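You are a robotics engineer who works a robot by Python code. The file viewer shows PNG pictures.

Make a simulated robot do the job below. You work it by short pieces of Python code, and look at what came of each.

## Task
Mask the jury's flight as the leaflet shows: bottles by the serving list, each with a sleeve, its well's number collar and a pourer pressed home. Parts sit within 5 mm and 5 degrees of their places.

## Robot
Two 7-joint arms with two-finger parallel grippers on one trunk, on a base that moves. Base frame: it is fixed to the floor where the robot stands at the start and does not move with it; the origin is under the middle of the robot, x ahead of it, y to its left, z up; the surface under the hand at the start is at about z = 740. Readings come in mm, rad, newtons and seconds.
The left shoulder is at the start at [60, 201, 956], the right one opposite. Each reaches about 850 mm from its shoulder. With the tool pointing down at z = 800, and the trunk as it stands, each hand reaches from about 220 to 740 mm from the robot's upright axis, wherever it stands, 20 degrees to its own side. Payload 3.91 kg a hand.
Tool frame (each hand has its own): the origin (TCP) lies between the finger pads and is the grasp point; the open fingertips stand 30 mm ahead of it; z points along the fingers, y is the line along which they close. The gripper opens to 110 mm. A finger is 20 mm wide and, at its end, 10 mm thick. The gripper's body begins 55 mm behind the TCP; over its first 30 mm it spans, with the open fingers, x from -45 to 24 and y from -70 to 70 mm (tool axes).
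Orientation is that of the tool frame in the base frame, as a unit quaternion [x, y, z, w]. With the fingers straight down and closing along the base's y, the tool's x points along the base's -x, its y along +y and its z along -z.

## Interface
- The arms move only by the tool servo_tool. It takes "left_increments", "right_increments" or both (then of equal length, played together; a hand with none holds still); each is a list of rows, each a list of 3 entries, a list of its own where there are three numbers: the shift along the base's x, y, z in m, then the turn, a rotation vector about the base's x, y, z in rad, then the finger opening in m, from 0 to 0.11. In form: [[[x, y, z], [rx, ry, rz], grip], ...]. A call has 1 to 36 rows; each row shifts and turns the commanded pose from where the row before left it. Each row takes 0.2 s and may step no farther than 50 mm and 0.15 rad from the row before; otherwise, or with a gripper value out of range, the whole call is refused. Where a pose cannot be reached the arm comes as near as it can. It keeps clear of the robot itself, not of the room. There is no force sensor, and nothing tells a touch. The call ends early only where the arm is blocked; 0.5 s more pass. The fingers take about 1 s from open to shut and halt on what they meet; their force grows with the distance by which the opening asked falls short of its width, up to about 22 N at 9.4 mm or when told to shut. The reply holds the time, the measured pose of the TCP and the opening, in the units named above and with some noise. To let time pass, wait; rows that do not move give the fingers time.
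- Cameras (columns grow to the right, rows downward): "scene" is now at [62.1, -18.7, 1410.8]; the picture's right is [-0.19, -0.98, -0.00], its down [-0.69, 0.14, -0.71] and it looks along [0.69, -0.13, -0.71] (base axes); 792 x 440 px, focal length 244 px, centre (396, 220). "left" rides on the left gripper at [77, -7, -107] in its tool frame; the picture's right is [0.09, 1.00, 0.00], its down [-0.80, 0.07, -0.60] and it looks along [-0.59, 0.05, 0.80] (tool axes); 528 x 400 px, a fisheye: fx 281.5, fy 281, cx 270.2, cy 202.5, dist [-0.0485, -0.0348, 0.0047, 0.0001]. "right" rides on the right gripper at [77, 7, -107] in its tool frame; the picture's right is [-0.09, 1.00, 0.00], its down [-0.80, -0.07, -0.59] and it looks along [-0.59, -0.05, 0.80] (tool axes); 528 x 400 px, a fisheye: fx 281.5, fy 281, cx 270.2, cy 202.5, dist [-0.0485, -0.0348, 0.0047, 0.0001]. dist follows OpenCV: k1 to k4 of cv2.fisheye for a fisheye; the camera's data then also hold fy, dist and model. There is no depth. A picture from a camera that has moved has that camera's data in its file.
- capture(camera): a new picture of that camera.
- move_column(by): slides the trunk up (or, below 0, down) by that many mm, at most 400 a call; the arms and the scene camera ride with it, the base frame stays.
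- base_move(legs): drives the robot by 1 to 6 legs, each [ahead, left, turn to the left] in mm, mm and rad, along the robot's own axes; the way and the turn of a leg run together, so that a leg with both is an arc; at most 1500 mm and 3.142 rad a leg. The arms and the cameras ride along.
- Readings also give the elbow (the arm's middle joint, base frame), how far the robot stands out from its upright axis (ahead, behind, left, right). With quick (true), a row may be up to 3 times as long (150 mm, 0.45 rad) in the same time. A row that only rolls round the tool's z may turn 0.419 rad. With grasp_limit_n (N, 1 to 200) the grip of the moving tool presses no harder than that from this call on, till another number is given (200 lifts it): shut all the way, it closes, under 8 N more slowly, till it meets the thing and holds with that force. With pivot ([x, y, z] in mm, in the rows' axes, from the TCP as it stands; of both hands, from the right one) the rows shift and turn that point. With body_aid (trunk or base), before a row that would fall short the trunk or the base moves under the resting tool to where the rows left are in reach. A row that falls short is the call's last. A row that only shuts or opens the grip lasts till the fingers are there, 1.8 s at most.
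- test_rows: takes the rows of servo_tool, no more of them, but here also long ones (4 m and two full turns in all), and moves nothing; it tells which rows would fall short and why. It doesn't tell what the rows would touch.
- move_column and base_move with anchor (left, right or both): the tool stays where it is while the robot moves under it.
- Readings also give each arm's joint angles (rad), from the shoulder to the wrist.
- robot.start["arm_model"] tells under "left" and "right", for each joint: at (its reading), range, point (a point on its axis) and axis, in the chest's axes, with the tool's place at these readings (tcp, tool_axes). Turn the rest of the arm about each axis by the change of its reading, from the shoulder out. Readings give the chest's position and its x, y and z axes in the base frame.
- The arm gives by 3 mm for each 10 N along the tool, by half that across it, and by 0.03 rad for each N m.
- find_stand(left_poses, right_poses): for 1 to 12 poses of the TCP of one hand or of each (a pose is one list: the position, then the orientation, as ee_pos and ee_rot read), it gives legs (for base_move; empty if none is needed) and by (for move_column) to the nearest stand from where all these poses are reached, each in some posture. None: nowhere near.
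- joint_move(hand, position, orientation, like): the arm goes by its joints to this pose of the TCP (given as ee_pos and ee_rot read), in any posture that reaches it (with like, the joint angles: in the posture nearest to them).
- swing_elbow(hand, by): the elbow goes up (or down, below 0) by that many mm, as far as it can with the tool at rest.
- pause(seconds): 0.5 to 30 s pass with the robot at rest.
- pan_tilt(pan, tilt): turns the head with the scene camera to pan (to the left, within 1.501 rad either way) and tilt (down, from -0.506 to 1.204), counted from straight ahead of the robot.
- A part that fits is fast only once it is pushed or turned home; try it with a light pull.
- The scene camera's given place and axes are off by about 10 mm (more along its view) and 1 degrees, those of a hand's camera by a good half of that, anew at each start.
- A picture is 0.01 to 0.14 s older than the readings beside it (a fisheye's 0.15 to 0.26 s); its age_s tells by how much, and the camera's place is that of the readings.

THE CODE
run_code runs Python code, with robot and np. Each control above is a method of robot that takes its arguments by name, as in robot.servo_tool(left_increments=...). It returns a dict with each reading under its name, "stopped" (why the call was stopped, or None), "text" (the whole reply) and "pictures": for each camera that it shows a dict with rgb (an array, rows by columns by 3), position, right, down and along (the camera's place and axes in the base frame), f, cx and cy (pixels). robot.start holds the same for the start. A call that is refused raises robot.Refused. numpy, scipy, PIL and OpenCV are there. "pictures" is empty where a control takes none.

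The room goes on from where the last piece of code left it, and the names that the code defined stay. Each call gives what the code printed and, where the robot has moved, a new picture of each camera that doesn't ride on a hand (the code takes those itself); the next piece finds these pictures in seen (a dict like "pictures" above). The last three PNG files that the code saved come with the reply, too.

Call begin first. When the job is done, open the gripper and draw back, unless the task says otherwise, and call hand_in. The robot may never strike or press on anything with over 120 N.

Request:
begin()

```text
The code runs in /workdir/runs/start0.
clock: 0.0
left_ee_pos: [434.2, 102.1, 1078.8]
left_ee_rot: [0.0, 1.0, 0.0, 0.0]
left_width: 110.0
left_joint angles: [-0.524, 0.351, -0.026, 1.358, -0.297, 1.604, 0.513]
left_elbow: [161.5, 254.0, 1271.6]
right_ee_pos: [294.0, -507.8, 1028.8]
right_ee_rot: [0.0, 1.0, 0.0, -0.001]
right_width: 110.0
right_joint angles: [0.635, -0.026, -0.051, 1.506, -0.272, 1.438, -0.679]
right_elbow: [50.8, -312.7, 1275.5]
trunk travel left (down, up): [-400.0, 190.0]
robot x, y, heading: [-1.8, 3.6, 0.001]
stands out: [485.0, 287.0, 329.0, 578.0]
chest position: [1.1, -1.0, 955.8]
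chest axes: [[1.0, 0.0, -0.0012], [0.0, 1.0, 0.0007], [0.0012, -0.0007, 1.0]]
head pan, tilt: [-0.192, 0.784]
at 0 s; pictures: scene
```

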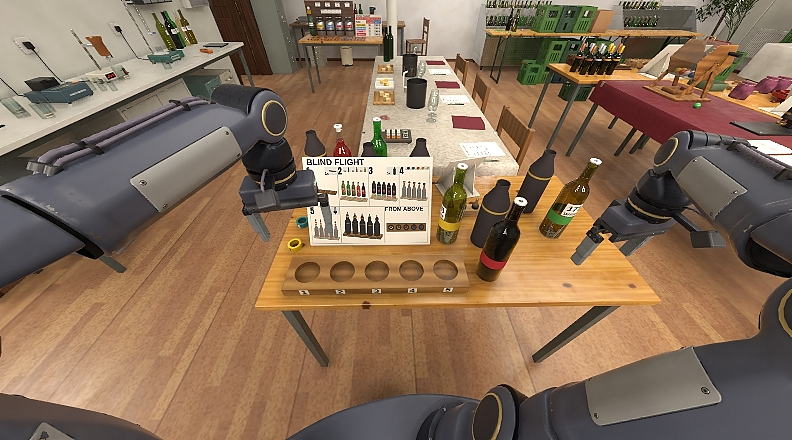

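```python
from PIL import Image
import json
print(robot.start.keys())
print(robot.start['text'])
print(robot.start['arm_model'])
s=robot.start['pictures']['scene']
print({k:v for k,v in s.items() if k!='rgb'})
Image.fromarray(s['rgb']).crop((240,100,680,330)).resize((1760,920),Image.LANCZOS).save('a.png')
for c in ['left','right']:
    r=robot.capture(camera=c)
    p=r['pictures'][c]
    print({k:v for k,v in p.items() if k!='rgb'})
    Image.fromarray(p['rgb']).resize((1056,800),Image.LANCZOS).save(c+'.png')
print(r.keys())
```

```text
dict_keys(['stopped', 'text', 'clock', 'left_ee_pos', 'left_ee_rot', 'left_width', 'left_joint angles', 'left_elbow', 'right_ee_pos', 'right_ee_rot', 'right_width', 'right_joint angles', 'right_elbow', 'trunk travel left (down, up)', 'robot x, y, heading', 'stands out', 'chest position', 'chest axes', 'head pan, tilt', 'pictures', 'arm_model'])
clock: 0.0
left_ee_pos: [434.2, 102.1, 1078.8]
left_ee_rot: [0.0, 1.0, 0.0, 0.0]
left_width: 110.0
left_joint angles: [-0.524, 0.351, -0.026, 1.358, -0.297, 1.604, 0.513]
left_elbow: [161.5, 254.0, 1271.6]
right_ee_pos: [294.0, -507.8, 1028.8]
right_ee_rot: [0.0, 1.0, 0.0, -0.001]
right_width: 110.0
right_joint angles: [0.635, -0.026, -0.051, 1.506, -0.272, 1.438, -0.679]
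right_elbow: [50.8, -312.7, 1275.5]
trunk travel left (down, up): [-400.0, 190.0]
robot x, y, heading: [-1.8, 3.6, 0.001]
stands out: [485.0, 287.0, 329.0, 578.0]
chest position: [1.1, -1.0, 955.8]
chest axes: [[1.0, 0.0, -0.0012], [0.0, 1.0, 0.0007], [0.0012, -0.0007, 1.0]]
head pan, tilt: [-0.192, 0.784]
{'left': {'at': [-0.52308, 0.35029, -0.02688, 1.35769, -0.29723, 1.60413, 0.5126], 'range': [[-2.25147, 2.25147], [-1.46608, 2.05949], [-2.56563, 2.56563], [0.03491, 2.6529], [-2.86234, 2.86234], [-2.00713, 2.00713], [-3.00197, 3.00197]], 'point': [[59.0, 146.8, -151.0], [58.8, 202.1, 0.1], [88.8, 218.5, 95.6], [158.9, 256.8, 318.3], [245.8, 207.9, 321.8], [430.6, 103.9, 329.3], [430.7, 103.9, 259.3]], 'axis': [[-0.0012, 0.3436, 0.9391], [0.4999, 0.8136, -0.297], [-0.2961, -0.1618, -0.9414], [0.4778, 0.8283, -0.2926], [-0.871, 0.4901, -0.035], [0.4904, 0.8715, 0.0], [-0.0015, 0.0008, 1.0]], 'slides': [False, False, False, False, False, False, False], 'tcp': [430.9, 103.7, 124.3], 'tool_axes': [[-1.0, -0.0001, -0.0015], [-0.0001, 1.0, -0.0008], [0.0015, -0.0008, -1.0]]}, 'right': {'at': [0.63443, -0.02531, -0.05027, 1.50604, -0.27245, 1.43867, -0.67893], 'range': [[-2.25147, 2.25147], [-1.46608, 2.05949], [-2.56563, 2.56563], [0.03491, 2.6529], [-2.86234, 2.86234], [-2.00713, 2.00713], [-3.00197, 3.00197]], 'point': [[59.0, -145.6, -150.8], [58.8, -200.7, 0.4], [56.6, -233.9, 96.2], [51.5, -311.6, 319.7], [128.6, -373.7, 306.7], [292.3, -505.8, 279.1], [292.4, -505.9, 209.1]], 'axis': [[0.0012, 0.3422, -0.9396], [0.5924, 0.7567, 0.2763], [-0.0216, -0.328, 0.9445], [0.6321, 0.7274, 0.267], [0.7716, -0.6227, -0.1301], [0.6281, 0.7781, 0.0003], [0.0015, -0.0008, -1.0]], 'slides': [False, False, False, False, False, False, False], 'tcp': [292.6, -506.0, 74.1], 'tool_axes':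 [[-1.0, 0.0001, -0.0015], [0.0001, 1.0, -0.0008], [0.0015, -0.0008, -1.0]]}}
{'position': array([  62.1,  -18.7, 1410.8]), 'right': array([-1.912e-01, -9.816e-01, -5.000e-04]), 'down': array([-0.6935,  0.1354, -0.7076]), 'along': array([ 0.6946, -0.1349, -0.7066]), 'f': 243.6, 'cx': 396.0, 'cy': 220.0, 'age_s': 0.09}
{'position': array([ 356.3,   95.3, 1186. ]), 'right': array([-0.0886,  0.9961,  0.0018]), 'down': array([0.8013, 0.0702, 0.594 ]), 'along': array([ 0.5915,  0.054 , -0.8044]), 'f': 281.5, 'cx': 270.2, 'cy': 202.5, 'fy': 281.0, 'dist': array([-0.0485, -0.0348,  0.0047,  0.0001]), 'model': 'fisheye', 'age_s': 0.212}
{'position': array([ 218.3, -500.3, 1135.2]), 'right': array([ 0.0895,  0.996 , -0.0014]), 'down': array([ 0.8016, -0.0712,  0.5936]), 'along': array([ 0.5912, -0.0543, -0.8047]), 'f': 281.5, 'cx': 270.2, 'cy': 202.5, 'fy': 281.0, 'dist': array([-0.0485, -0.0348,  0.0047,  0.0001]), 'model': 'fisheye', 'age_s': 0.203}
dict_keys(['stopped', 'text', 'taken', 'pictures'])
at 0 s; pictures: a.png, left.png, right.png
```

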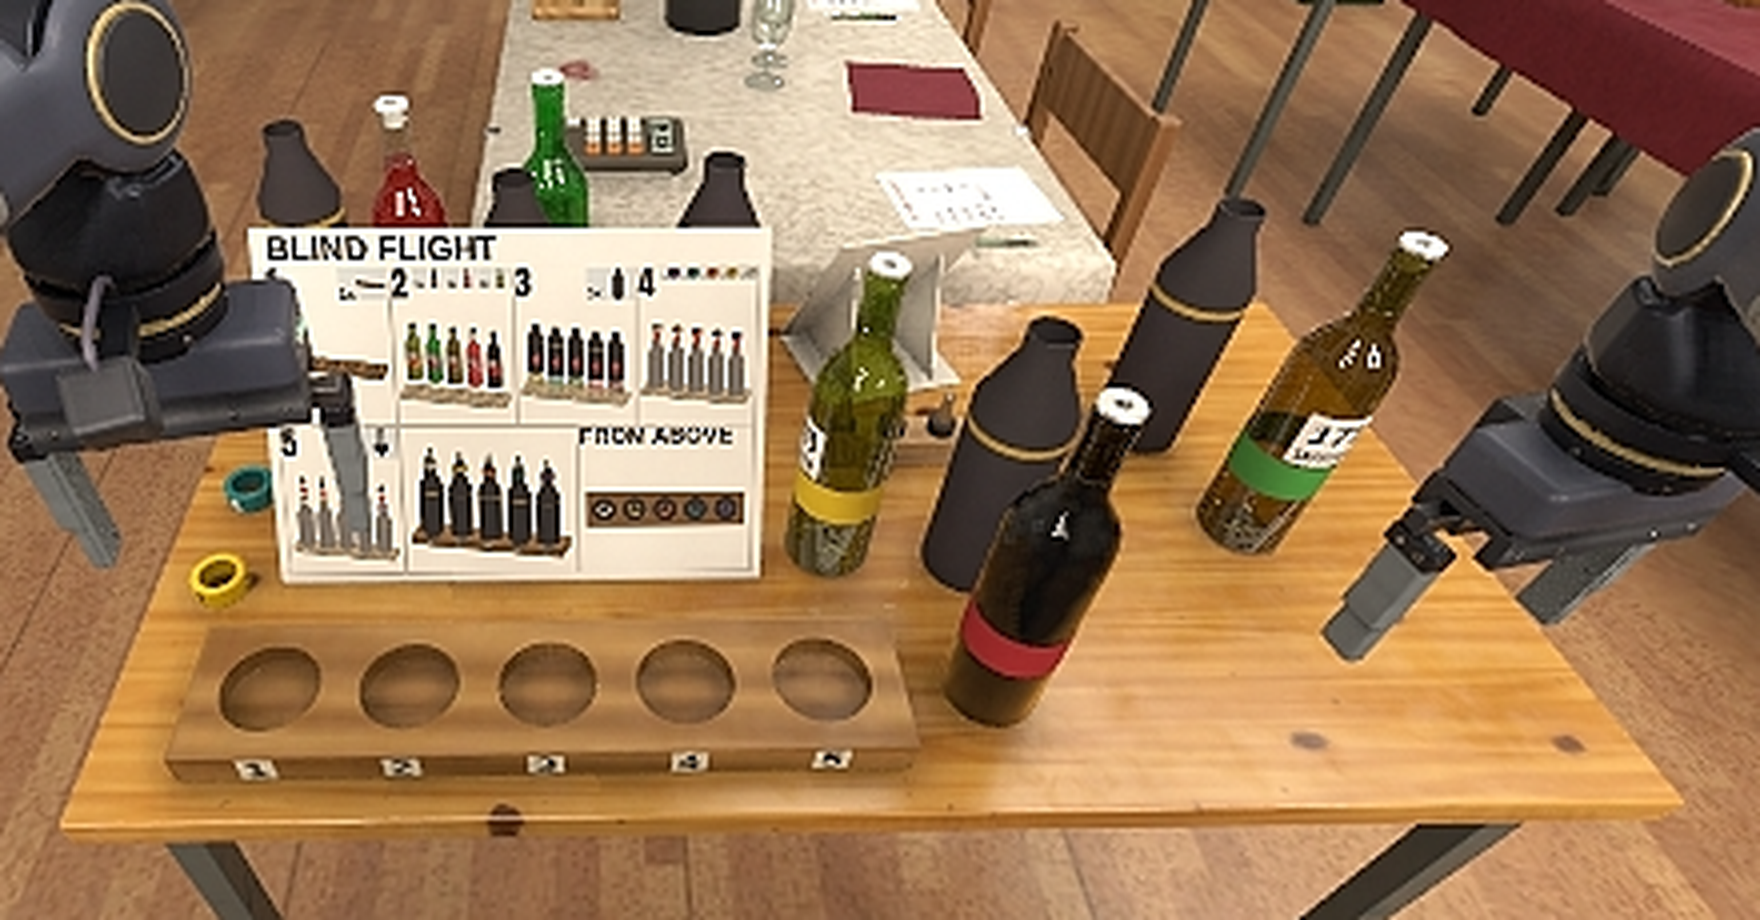

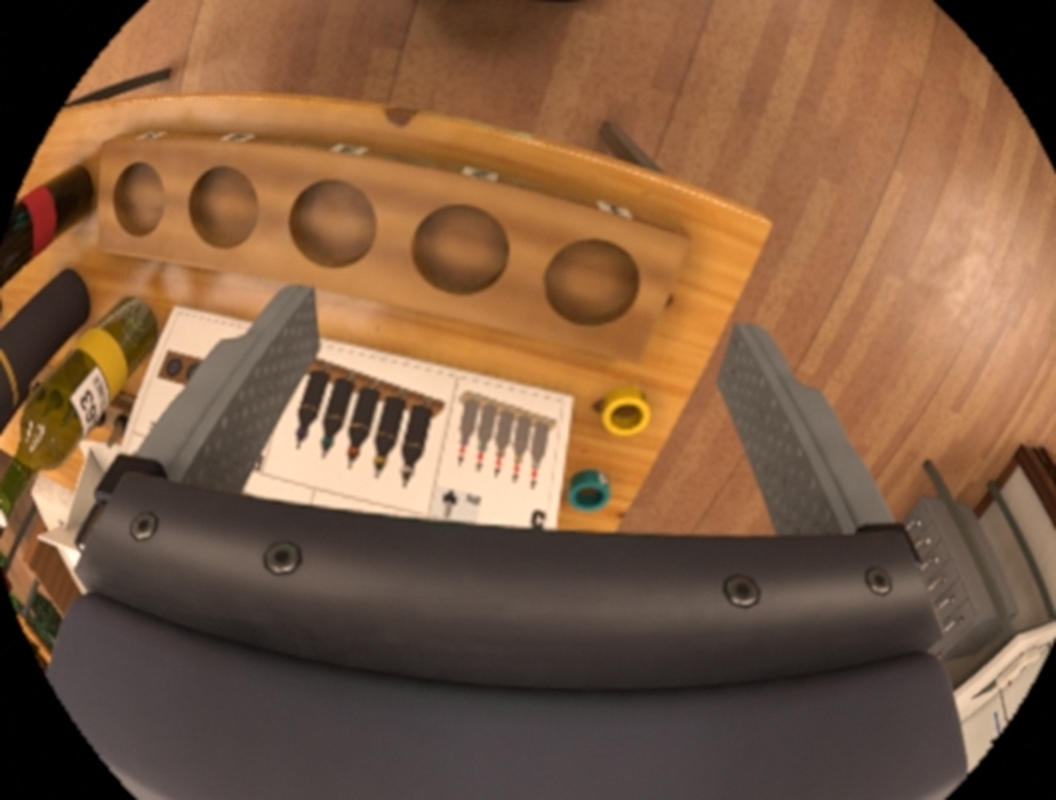

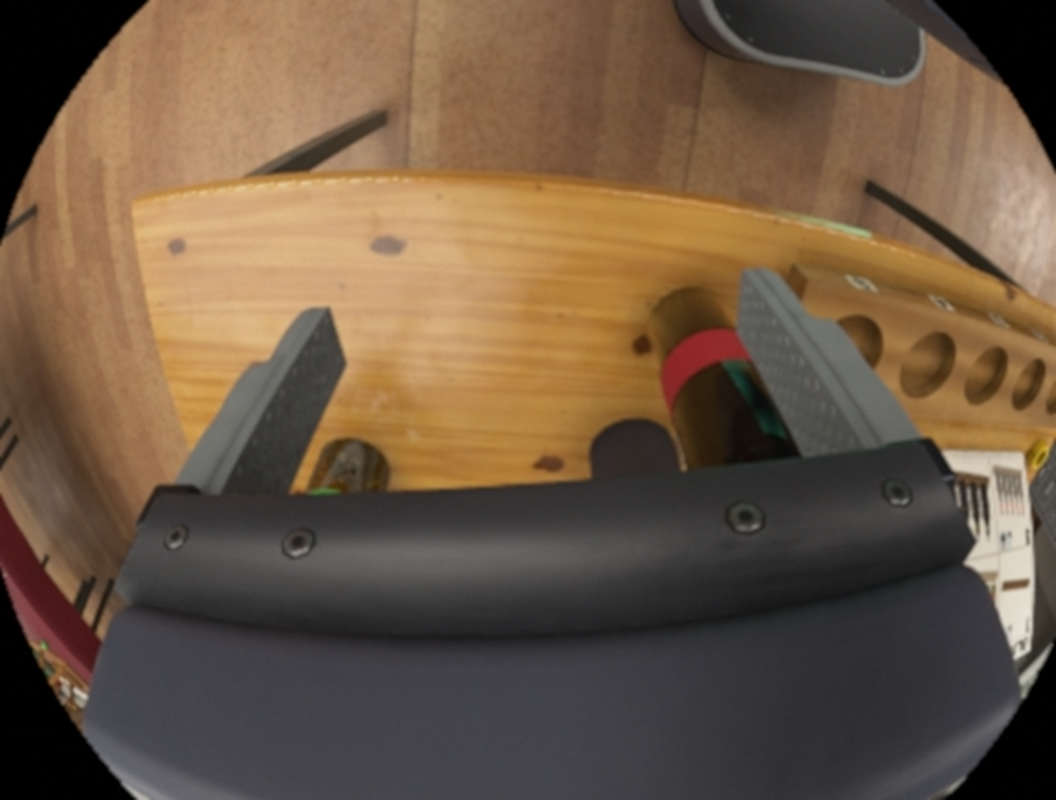

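```python
import cv2, time
from scipy.spatial.transform import Rotation as Ro
from PIL import Image, ImageDraw
np.set_printoptions(precision=3,suppress=True,linewidth=160)
S=dict(robot.start)
def upd(r):
    for k,v in r.items():
        if k not in('pictures','text'): S[k]=v
    if r.get('stopped'): print('STOPPED:',r['stopped'])
    return r
def ray(p,u,v):
    if p.get('model')=='fisheye':
        x=(u-p['cx'])/p['f']; y=(v-p['cy'])/p['fy']
        td=np.hypot(x,y); k=p['dist']; t=td
        for i in range(20):
            f=t*(1+k[0]*t**2+k[1]*t**4+k[2]*t**6+k[3]*t**8)-td
            df=1+3*k[0]*t**2+5*k[1]*t**4+7*k[2]*t**6+9*k[3]*t**8
            t-=f/df
        s=np.sin(t)/max(td,1e-9)
        d=x*s*p['right']+y*s*p['down']+np.cos(t)*p['along']
    else:
        d=(u-p['cx'])/p['f']*p['right']+(v-p['cy'])/p['f']*p['down']+p['along']
    return d/np.linalg.norm(d)
def hit(p,u,v,z):
    d=ray(p,u,v); return p['position']+d*(z-p['position'][2])/d[2]
def proj(p,P):
    P=np.asarray(P,float); q=P-p['position']
    x=q@p['right']; y=q@p['down']; z=q@p['along']
    if p.get('model')=='fisheye':
        r=np.hypot(x,y); t=np.arctan2(r,z); k=p['dist']
        td=t*(1+k[0]*t**2+k[1]*t**4+k[2]*t**6+k[3]*t**8)
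        s=td/np.maximum(r,1e-9)
        return np.stack([p['cx']+p['f']*x*s,p['cy']+p['fy']*y*s],-1)
    return np.stack([p['cx']+p['f']*x/z,p['cy']+p['f']*y/z],-1)
def tri(obs):
    A=np.zeros((3,3));b=np.zeros(3)
    for p,u,v in obs:
        d=ray(p,u,v);M=np.eye(3)-np.outer(d,d);A+=M;b+=M@p['position']
    X=np.linalg.solve(A,b)
    return X,[np.round(proj(p,X)-[u,v],1) for p,u,v in obs]
PIC={}
def cap(c,name=None):
    p=robot.capture(camera=c)['pictures'][c]
    p=dict(p); p['cam']=c
    p['state']={k:S[k] for k in S if k!='arm_model' and k!='pictures' and k!='text'}
    if name: PIC[name]=p
    return p
def show(p,fn,box=None,sc=2,grid=False,rot=False):
    im=Image.fromarray(p['rgb'])
    if box is None: box=(0,0,im.width,im.height)
    im=im.crop(box); im=im.resize((int(im.width*sc),int(im.height*sc)),Image.BICUBIC)
    if grid:
        d=ImageDraw.Draw(im); st=grid
        for u in range((box[0]//st+1)*st,box[2],st):
            x=(u+.5-box[0])*sc; d.line([(x,0),(x,8)],fill=(0,255,255)); d.text((x+2,8),str(u),fill=(0,255,255))
        for v in range((box[1]//st+1)*st,box[3],st):
            y=(v+.5-box[1])*sc; d.line([(0,y),(8,y)],fill=(0,255,255)); d.text((10,y-5),str(v),fill=(0,255,255))
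    if rot: im=im.rotate(180)
    im.save(fn)
s=robot.start['pictures']['scene']; PIC['s0']=s
def cr(x,y): return 240+x/4-.5,100+y/4-.5
for n,(x,y,z) in dict(tl=(62,826,740),tr=(1682,803,740),tbr=(1258,301,740),w1=(270,688,770),w5=(822,680,770),w3=(548,683,770),ycol=(218,580,750),tcol=(250,488,750),lfl=(283,583,740),lfr=(758,577,740),red=(995,690,740),olive=(826,545,740),amber=(1240,520,740),sl1=(965,560,740),sl2=(1140,430,740)).items():
    print(n,hit(s,*cr(x,y),z))
for n,(x,y) in dict(red=(1122,405),olive=(888,265),amber=(1423,243),rose=(392,103),green=(547,77)).items():
    print(n,hit(s,*cr(x,y),1040))
for n,(x,y) in dict(s1=(1054,330),s2=(1243,208),s3=(283,128),s4=(512,177),s5=(724,160)).items():
    print(n,hit(s,*cr(x,y),990))
```

```text
tl [455.295 318.811 740.   ]
tr [ 246.825 -842.066  740.   ]
tbr [ 877.35 -947.38  740.  ]
w1 [524.608 170.21  770.   ]
w5 [ 450.293 -248.378  770.   ]
w3 [488.173 -40.042 770.   ]
ycol [661.162 227.527 750.   ]
tcol [772.495 208.81  750.   ]
lfl [655.694 174.573 740.   ]
lfr [ 581.928 -238.947  740.   ]
red [ 432.874 -392.264  740.   ]
olive [ 606.367 -310.771  740.   ]
amber [ 561.721 -701.963  740.   ]
sl1 [ 565.203 -427.784  740.   ]
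sl2 [ 694.451 -680.299  740.   ]
red [ 433.548 -386.268 1040.   ]
olive [ 600.681 -308.364 1040.   ]
amber [ 554.446 -693.641 1040.   ]
rose [ 930.739   22.713 1040.   ]
green [ 959.628 -119.024 1040.   ]
s1 [ 569.227 -432.971  990.   ]
s2 [ 698.793 -676.926  990.   ]
s3 [1011.532  132.485  990.   ]
s4 [872.414 -72.868 990.   ]
s5 [ 867.131 -266.444  990.   ]
at 0 s; pictures: none, as the robot has not moved
```

```python
def pose(h):
    return np.array(S[h+'_ee_pos'],float), Ro.from_quat(S[h+'_ee_rot'])
GR={'left':0.11,'right':0.11}
def mkrows(p0,R0,p1,R1,g,step=35,astep=0.12,ease=True):
    dp=(np.asarray(p1,float)-p0); dr=(R1*R0.inv()).as_rotvec()
    n=max(1,int(np.ceil(max(np.linalg.norm(dp)/step,np.linalg.norm(dr)/astep))))
    w=np.ones(n)
    if ease and n>=3: w=np.r_[.5,np.ones(n-1),.5]
    w=w/w.sum()
    return [[(dp*k/1000).tolist(),(dr*k).tolist(),float(g)] for k in w]
def play(h,rows,**kw):
    r=None
    for i in range(0,len(rows),36):
        r=upd(robot.servo_tool(**{h+'_increments':rows[i:i+36]},**kw))
        if r['stopped']: break
    return r
def err(h,p1,R1):
    p,R=pose(h); return np.asarray(p1)-p,(R1*R.inv()).as_rotvec()
def go(h,p1=None,R1=None,g=None,step=35,astep=0.12,quiet=False,**kw):
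    p0,R0=pose(h)
    if p1 is None: p1=p0
    if R1 is None: R1=R0
    if g is not None: GR[h]=g
    r=play(h,mkrows(p0,R0,p1,R1,GR[h],step,astep),**kw)
    e,a=err(h,p1,R1)
    if not quiet or np.linalg.norm(e)>4: print(h,'at',np.round(pose(h)[0],1),'err',np.round(e,1),np.round(a,3),'w',S[h+'_width'],'t',S['clock'])
    return r
def test(h,wps):
    p0,R0=pose(h); rows=[]
    for p1,R1 in wps:
        rows.append([((np.asarray(p1,float)-p0)/1000).tolist(),(R1*R0.inv()).as_rotvec().tolist(),GR[h]]); p0=np.asarray(p1,float);R0=R1
    r=robot.test_rows(**{h+'_increments':rows}); print(r['text']); return r
r=upd(robot.move_column(by=180)); print(r['text'])
r=go('left',pose('left')[0]+[-120,330,0]); print(r['text'])
r=upd(robot.pan_tilt(pan=-0.3,tilt=0.85)); print(r.keys())
p=cap('scene','s1'); show(p,'a.png',(200,90,650,330),4,grid=20)
```

```text
clock: 2.7
left_ee_pos: [434.0, 102.1, 1258.7]
left_ee_rot: [0.0, 1.0, 0.001, 0.0]
left_width: 110.0
left_joint angles: [-0.527, 0.353, -0.031, 1.349, -0.295, 1.613, 0.511]
left_elbow: [164.6, 255.9, 1451.9]
right_ee_pos: [295.4, -507.0, 1207.8]
right_ee_rot: [0.0, 1.0, 0.001, -0.001]
right_width: 110.0
right_joint angles: [0.689, -0.024, 0.003, 1.497, -0.271, 1.447, -0.681]
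right_elbow: [55.5, -310.5, 1451.4]
trunk travel left (down, up): [-580.0, 10.0]
robot x, y, heading: [-1.8, 3.6, 0.001]
stands out: [485.0, 287.0, 328.0, 578.0]
chest position: [1.2, -0.5, 1132.6]
chest axes: [[1.0, 0.0, -0.0013], [0.0, 1.0, 0.0008], [0.0013, -0.0008, 1.0]]
head pan, tilt: [-0.192, 0.784]
left at [ 314.2  434.7 1261. ] err [-0.2 -2.6 -2.3] [0.002 0.    0.   ] w 110.0 t 5.6
clock: 5.6
left_ee_pos: [314.2, 434.7, 1261.0]
left_ee_rot: [0.0, 1.0, 0.0, 0.0]
left_width: 110.0
left_joint angles: [-0.084, -0.108, -0.419, 1.485, -0.374, 1.632, -0.382]
left_elbow: [24.1, 321.5, 1448.5]
right_ee_pos: [295.6, -507.0, 1208.7]
right_ee_rot: [0.0, 1.0, 0.001, -0.001]
right_width: 110.0
right_joint angles: [0.688, -0.024, 0.003, 1.497, -0.271, 1.449, -0.681]
right_elbow: [55.5, -310.5, 1451.4]
left joints allow a turn about the tool's z of: [2.618, -3.316]
trunk travel left (down, up): [-580.0, 10.0]
robot x, y, heading: [-1.8, 3.6, 0.001]
stands out: [362.0, 287.0, 505.0, 577.0]
chest position: [-0.0, -0.1, 1133.8]
chest axes: [[1.0, 0.0, -0.0008], [0.0, 1.0, 0.0001], [0.0008, -0.0001, 1.0]]
head pan, tilt: [-0.192, 0.784]
dict_keys(['stopped', 'text', 'clock', 'left_ee_pos', 'left_ee_rot', 'left_width', 'left_joint angles', 'left_elbow', 'right_ee_pos', 'right_ee_rot', 'right_width', 'right_joint angles', 'right_elbow', 'trunk travel left (down, up)', 'robot x, y, heading', 'stands out', 'chest position', 'chest axes', 'head pan, tilt', 'pictures'])
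at 7 s; pictures: scene, a.png
```

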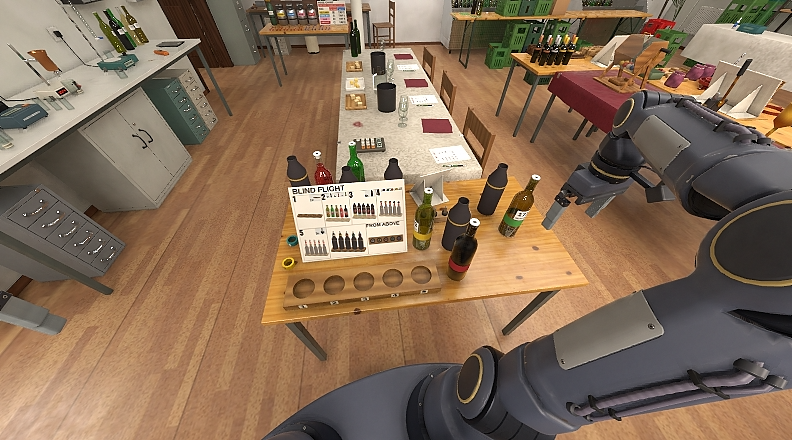

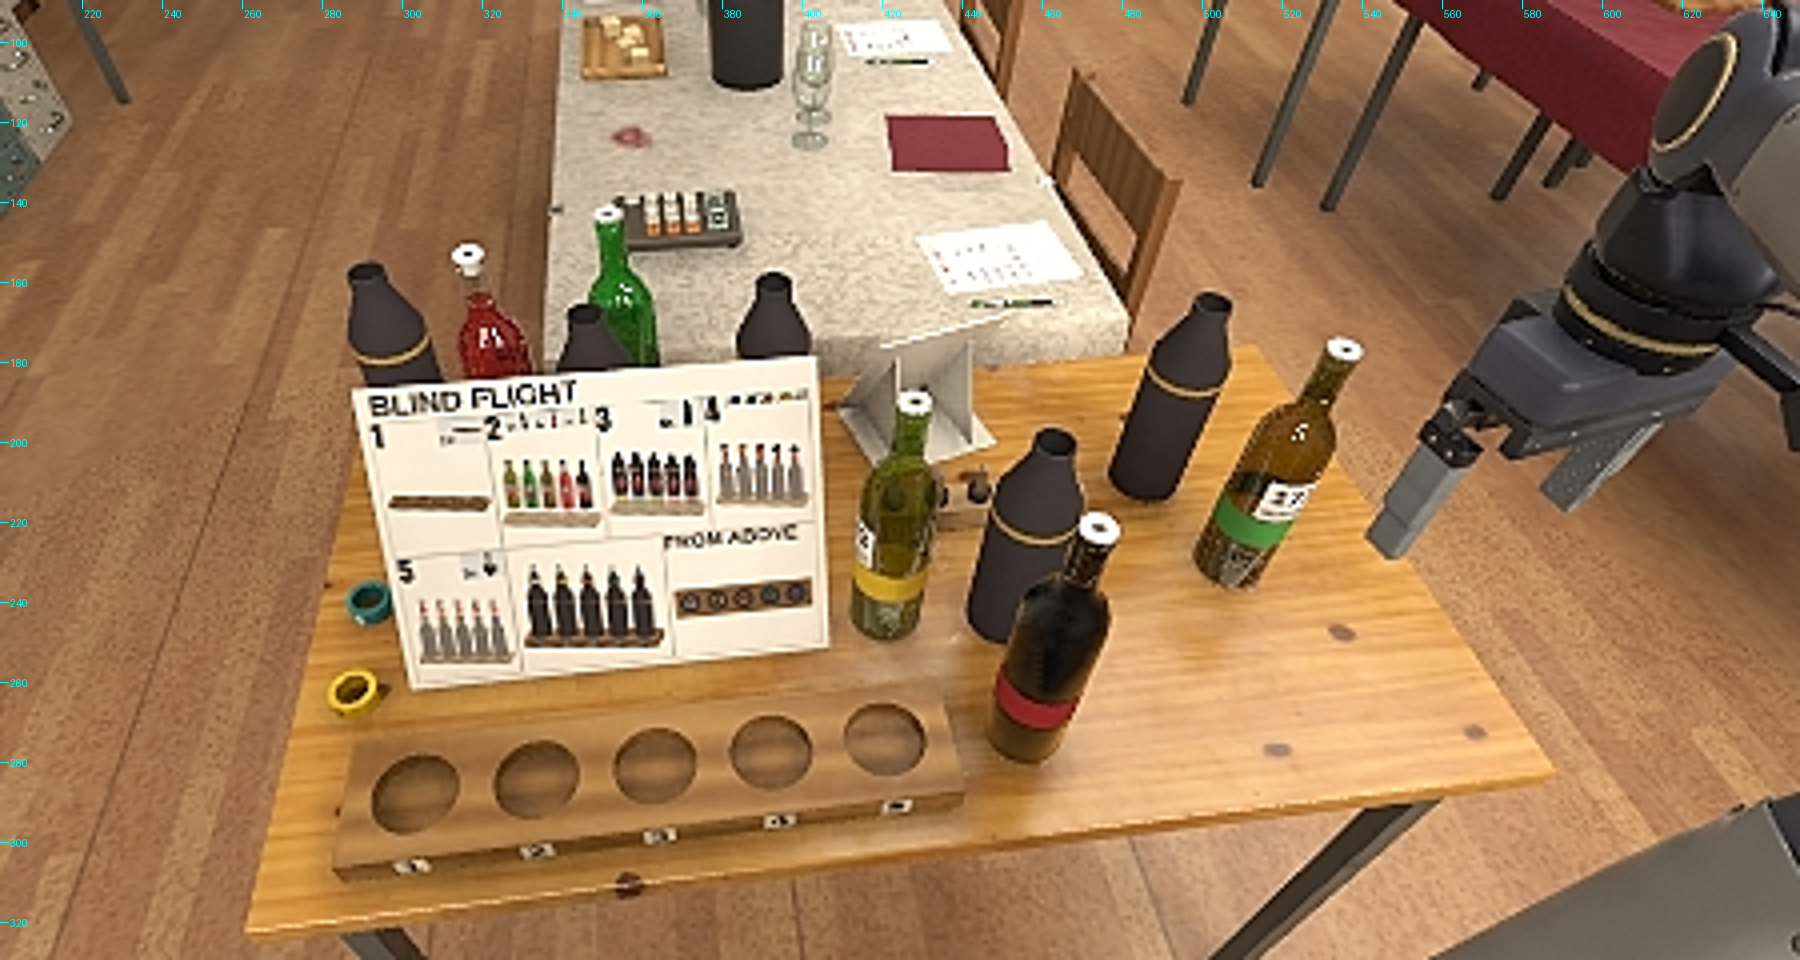

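```python
s0=PIC['s0'];s1=PIC['s1']
def c1(x,y): return 200+x/4-.5,90+y/4-.5
for n,(a,b) in dict(ltl=((249,228),(352,389)),ltr=((771,228),(817,355)),lbl=((283,583),(411,689)),lbr=((758,577),(828,646)),red=((1122,405),(1099,528)),olive=((888,265),(914,402)),amber=((1423,243),(1344,350)),rose=((392,103),(468,255)),green=((547,77),(610,214)),sl1=((1054,330),(1055,442)),sl2=((1243,208),(1213,303)),sl3=((283,128),(366,272)),sl4=((512,177),(584,313)),sl5=((724,160),(774,280)),tl=((62,826),(247,930)),tr=((1682,803),(1553,771)),stand=((985,228),(1010,316))).items():
    print(n,*tri([(s0,*cr(*a)),(s1,*c1(*b))]))
```

```text
ltl [819.345 149.807 994.399] [array([-0.4,  0.1]), array([ 0.4, -0.1])]
ltr [ 742.172 -271.376  991.833] [array([-0.4, -0.1]), array([0.3, 0. ])]
lbl [681.232 184.337 710.802] [array([-0.4,  0.1]), array([ 0.3, -0.1])]
lbr [ 589.491 -240.013  731.618] [array([-0.5, -0.1]), array([0.5, 0.1])]
red [ 436.724 -387.928 1037.682] [array([-0.4, -0.2]), array([0.4, 0.2])]
olive [ 610.472 -312.243 1033.779] [array([-0.4, -0.1]), array([0.4, 0.1])]
amber [ 556.979 -695.661 1038.682] [array([-0.3, -0.1]), array([0.3, 0.1])]
rose [ 934.265   24.643 1038.592] [array([-0.5,  0. ]), array([ 0.5, -0.1])]
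green [ 973.699 -120.459 1034.201] [array([-0.1,  0. ]), array([ 0., -0.])]
sl1 [ 570.371 -432.583  989.691] [array([-0.3, -0.1]), array([0.3, 0.1])]
sl2 [ 710.469 -686.428  983.304] [array([-0.5, -0.2]), array([0.5, 0.2])]
sl3 [1016.282  134.713  987.89 ] [array([-0.4,  0. ]), array([ 0.4, -0.1])]
sl4 [882.163 -71.969 985.121] [array([-0.4, -0. ]), array([ 0.4, -0. ])]
sl5 [ 887.07  -271.811  979.748] [array([-0.2, -0. ]), array([0.2, 0. ])]
tl [479.32  339.816 698.7  ] [array([-0.1,  0.1]), array([ 0.1, -0.1])]
tr [ 248.42  -840.508  741.142] [array([-0.6, -0.6]), array([0.5, 0.4])]
stand [ 857.27  -544.809  894.551] [array([0.2, 0. ]), array([-0.1, -0. ])]
at 7 s; pictures: none, as the robot has not moved
```

```python
TA=-0.178
U=np.array([np.cos(TA),np.sin(TA),0]);W=np.array([-np.sin(TA),np.cos(TA),0]);Z=np.array([0,0,1.])
CAMP={'left':np.array([77,-7,-107.]),'right':np.array([77,7,-107.])}
def Rzx(z,x):
    z=np.asarray(z,float);z=z/np.linalg.norm(z);x=np.asarray(x,float);x=x-z*(x@z);x/=np.linalg.norm(x)
    return Ro.from_matrix(np.stack([x,np.cross(z,x),z],1))
def lookpose(h,target,d,dist,xhint,off=0.30):
    d=np.asarray(d,float);d/=np.linalg.norm(d)
    R=Rzx(d,xhint)*Ro.from_rotvec([0,off,0])
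    cam=np.asarray(target)-d*dist
    return cam-R.apply(CAMP[h]),R
LC=np.array([700,-46,866.]); LN=-0.839*U+0.545*Z; LUP=0.545*U+0.839*Z
p1,R1=lookpose('left',LC,-LN,330,-Z)
print(p1,R1.as_matrix())
test('left',[(p1+[0,0,150],R1),(p1,R1)])
```

```text
[ 554.508  -12.713 1012.856] [[-0.756  0.177  0.63 ]
 [ 0.136  0.984 -0.113]
 [-0.64  -0.    -0.768]]
every row is in reach
at 7 s; pictures: scene
```

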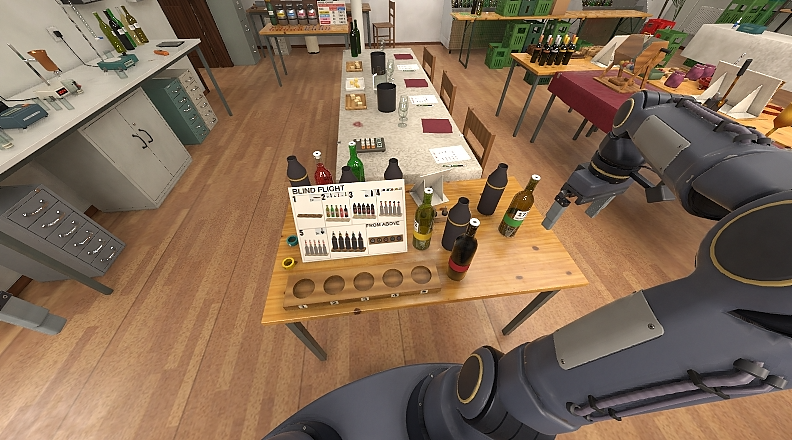

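```python
go('left',p1+[-40,60,150],R1);go('left',p1,R1)
p=cap('left','l0');show(p,'a.png',(0,0,528,280),3,rot=True)
p1,R1=lookpose('left',LC+LUP*60-W*60,-LN,200,-Z)
go('left',p1,R1)
p=cap('left','l1');show(p,'b.png',(0,0,528,280),3,rot=True)
p1,R1=lookpose('left',LC+LUP*60+W*70,-LN,200,-Z)
go('left',p1,R1)
p=cap('left','l2');show(p,'c.png',(0,0,528,280),3,rot=True)
```

```text
left at [ 513.1   44.4 1161. ] err [1.4 2.9 1.9] [-0.006 -0.006 -0.003] w 110.0 t 10.0
left at [ 554.   -12.4 1012.2] err [ 0.5 -0.3  0.7] [0.006 0.004 0.007] w 110.0 t 12.4
left at [683.8 -96.3 993.3] err [-0.4 -0.6 -0.9] [ 0.001 -0.002 -0.005] w 110.0 t 14.0
left at [708.6  28.8 992.5] err [-2.2  2.3 -0.1] [ 0.002  0.002 -0.001] w 110.0 t 15.2
at 15 s; pictures: scene, a.png, b.png, c.png
```

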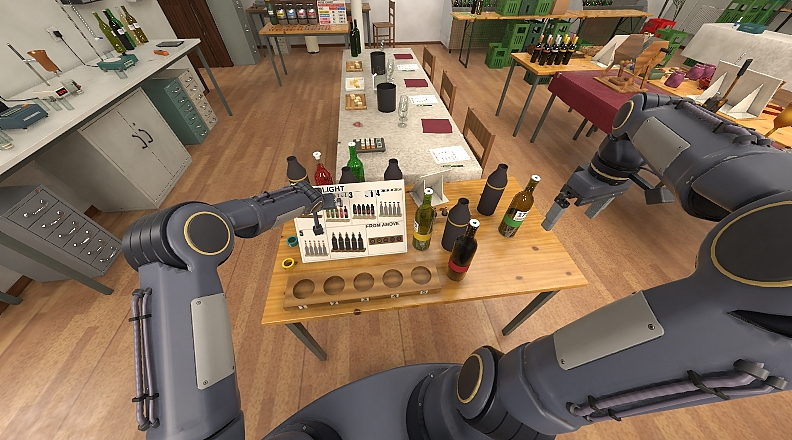

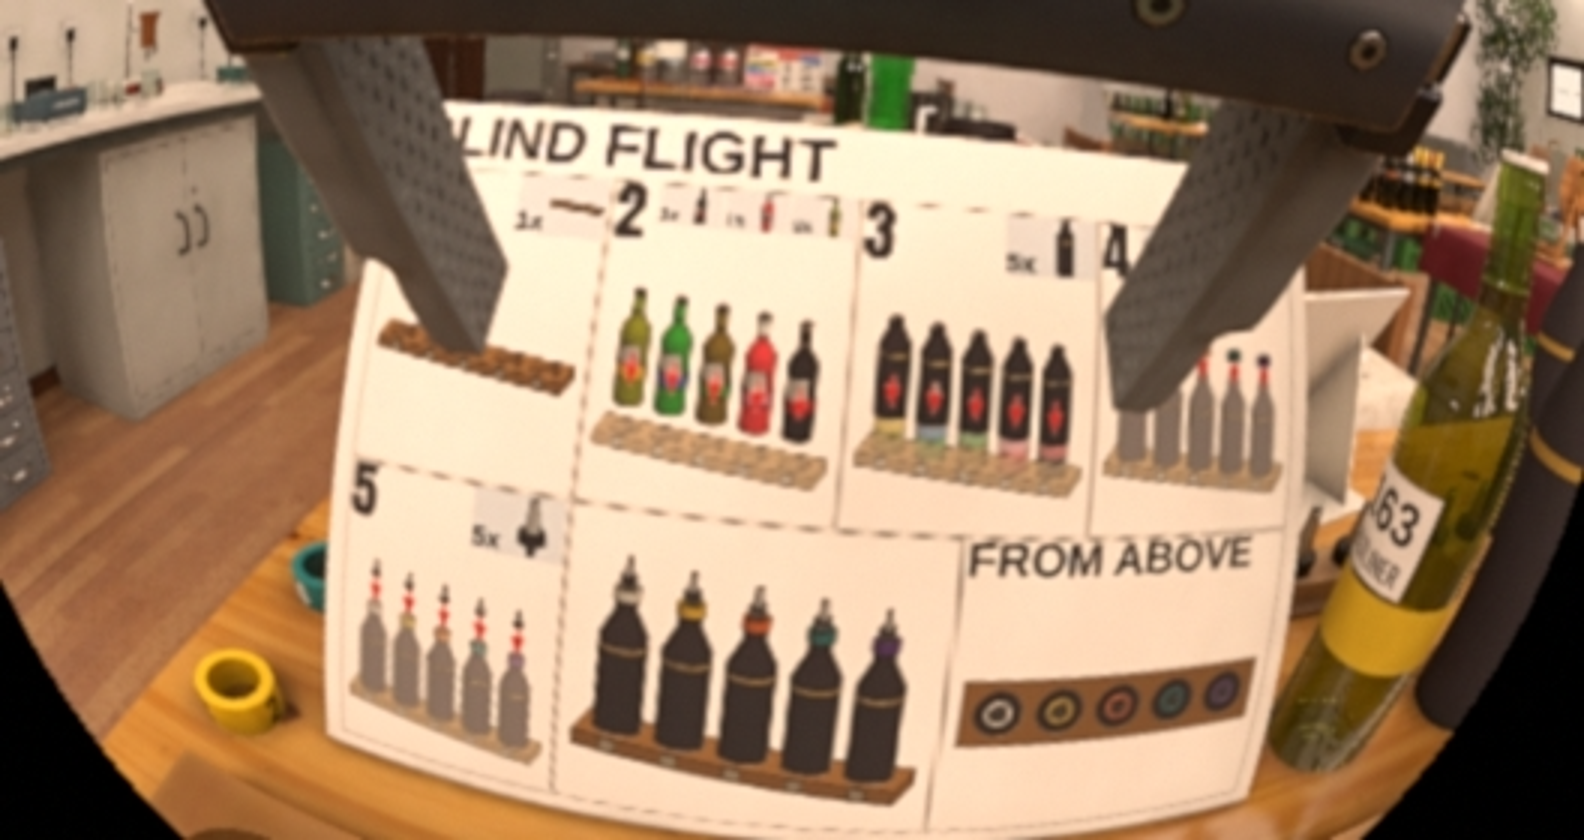

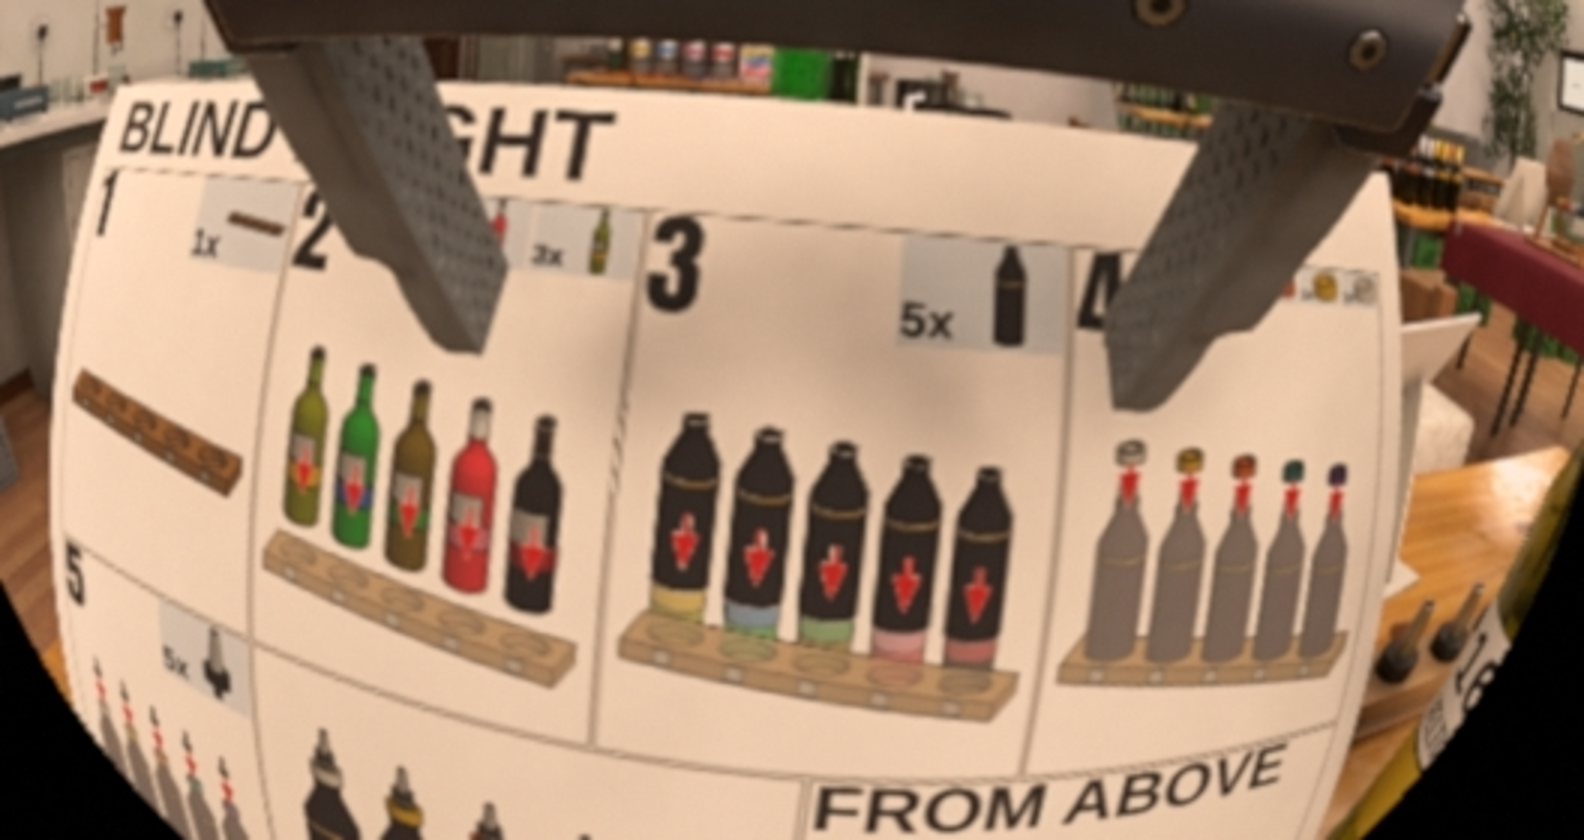

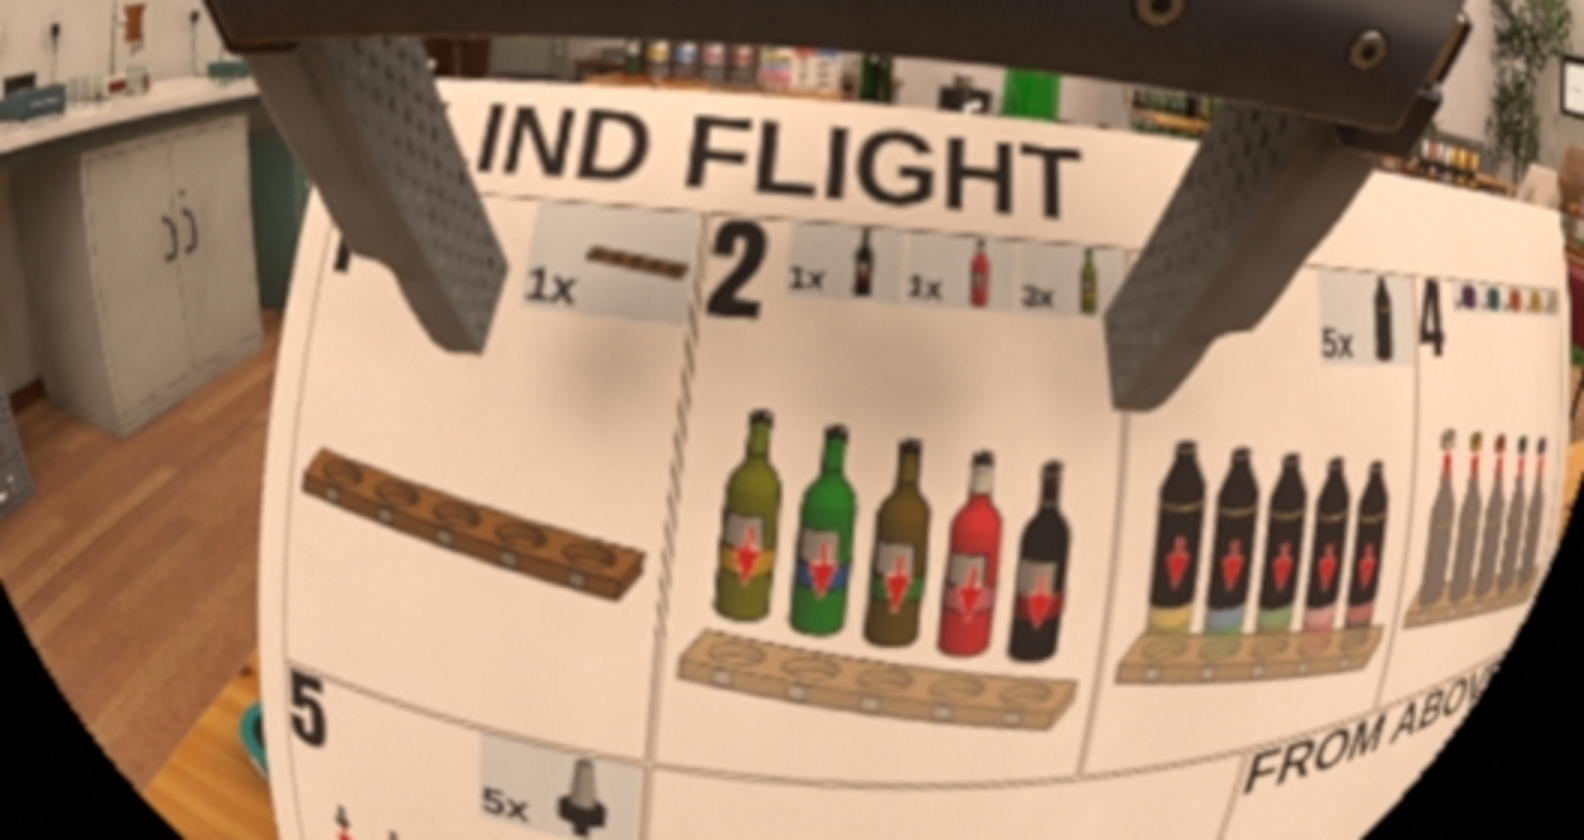

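```python
p1,R1=lookpose('left',LC-LUP*55+W*25,-LN,185,-Z)
print(p1, p1+R1.apply(CAMP['left']))
go('left',p1,R1)
p=cap('left','l3');show(p,'a.png',(60,0,468,240),4,rot=True)
p1,R1=lookpose('left',LC-LUP*45-W*110,-LN,185,-Z)
go('left',p1,R1)
p=cap('left','l4');show(p,'b.png',(60,0,468,240),4,rot=True)
p1,R1=lookpose('left',LC+LUP*70-W*135,-LN,185,-Z)
go('left',p1,R1)
p=cap('left','l5');show(p,'c.png',(60,0,468,240),4,rot=True)
```

```text
[649.109  -4.331 887.724] [522.235  11.382 920.632]
left at [647.9  -3.9 888.5] err [ 1.2 -0.4 -0.8] [-0.006  0.005 -0.001] w 110.0 t 16.7
left at [ 631.6 -139.6  896.5] err [-1.   1.4 -0.4] [-0.    -0.002 -0.001] w 110.0 t 18.2
left at [ 685.4 -171.6  993.5] err [ 2.4 -2.3 -0.9] [-0.    -0.002 -0.001] w 110.0 t 19.7
at 20 s; pictures: scene, a.png, b.png, c.png
```

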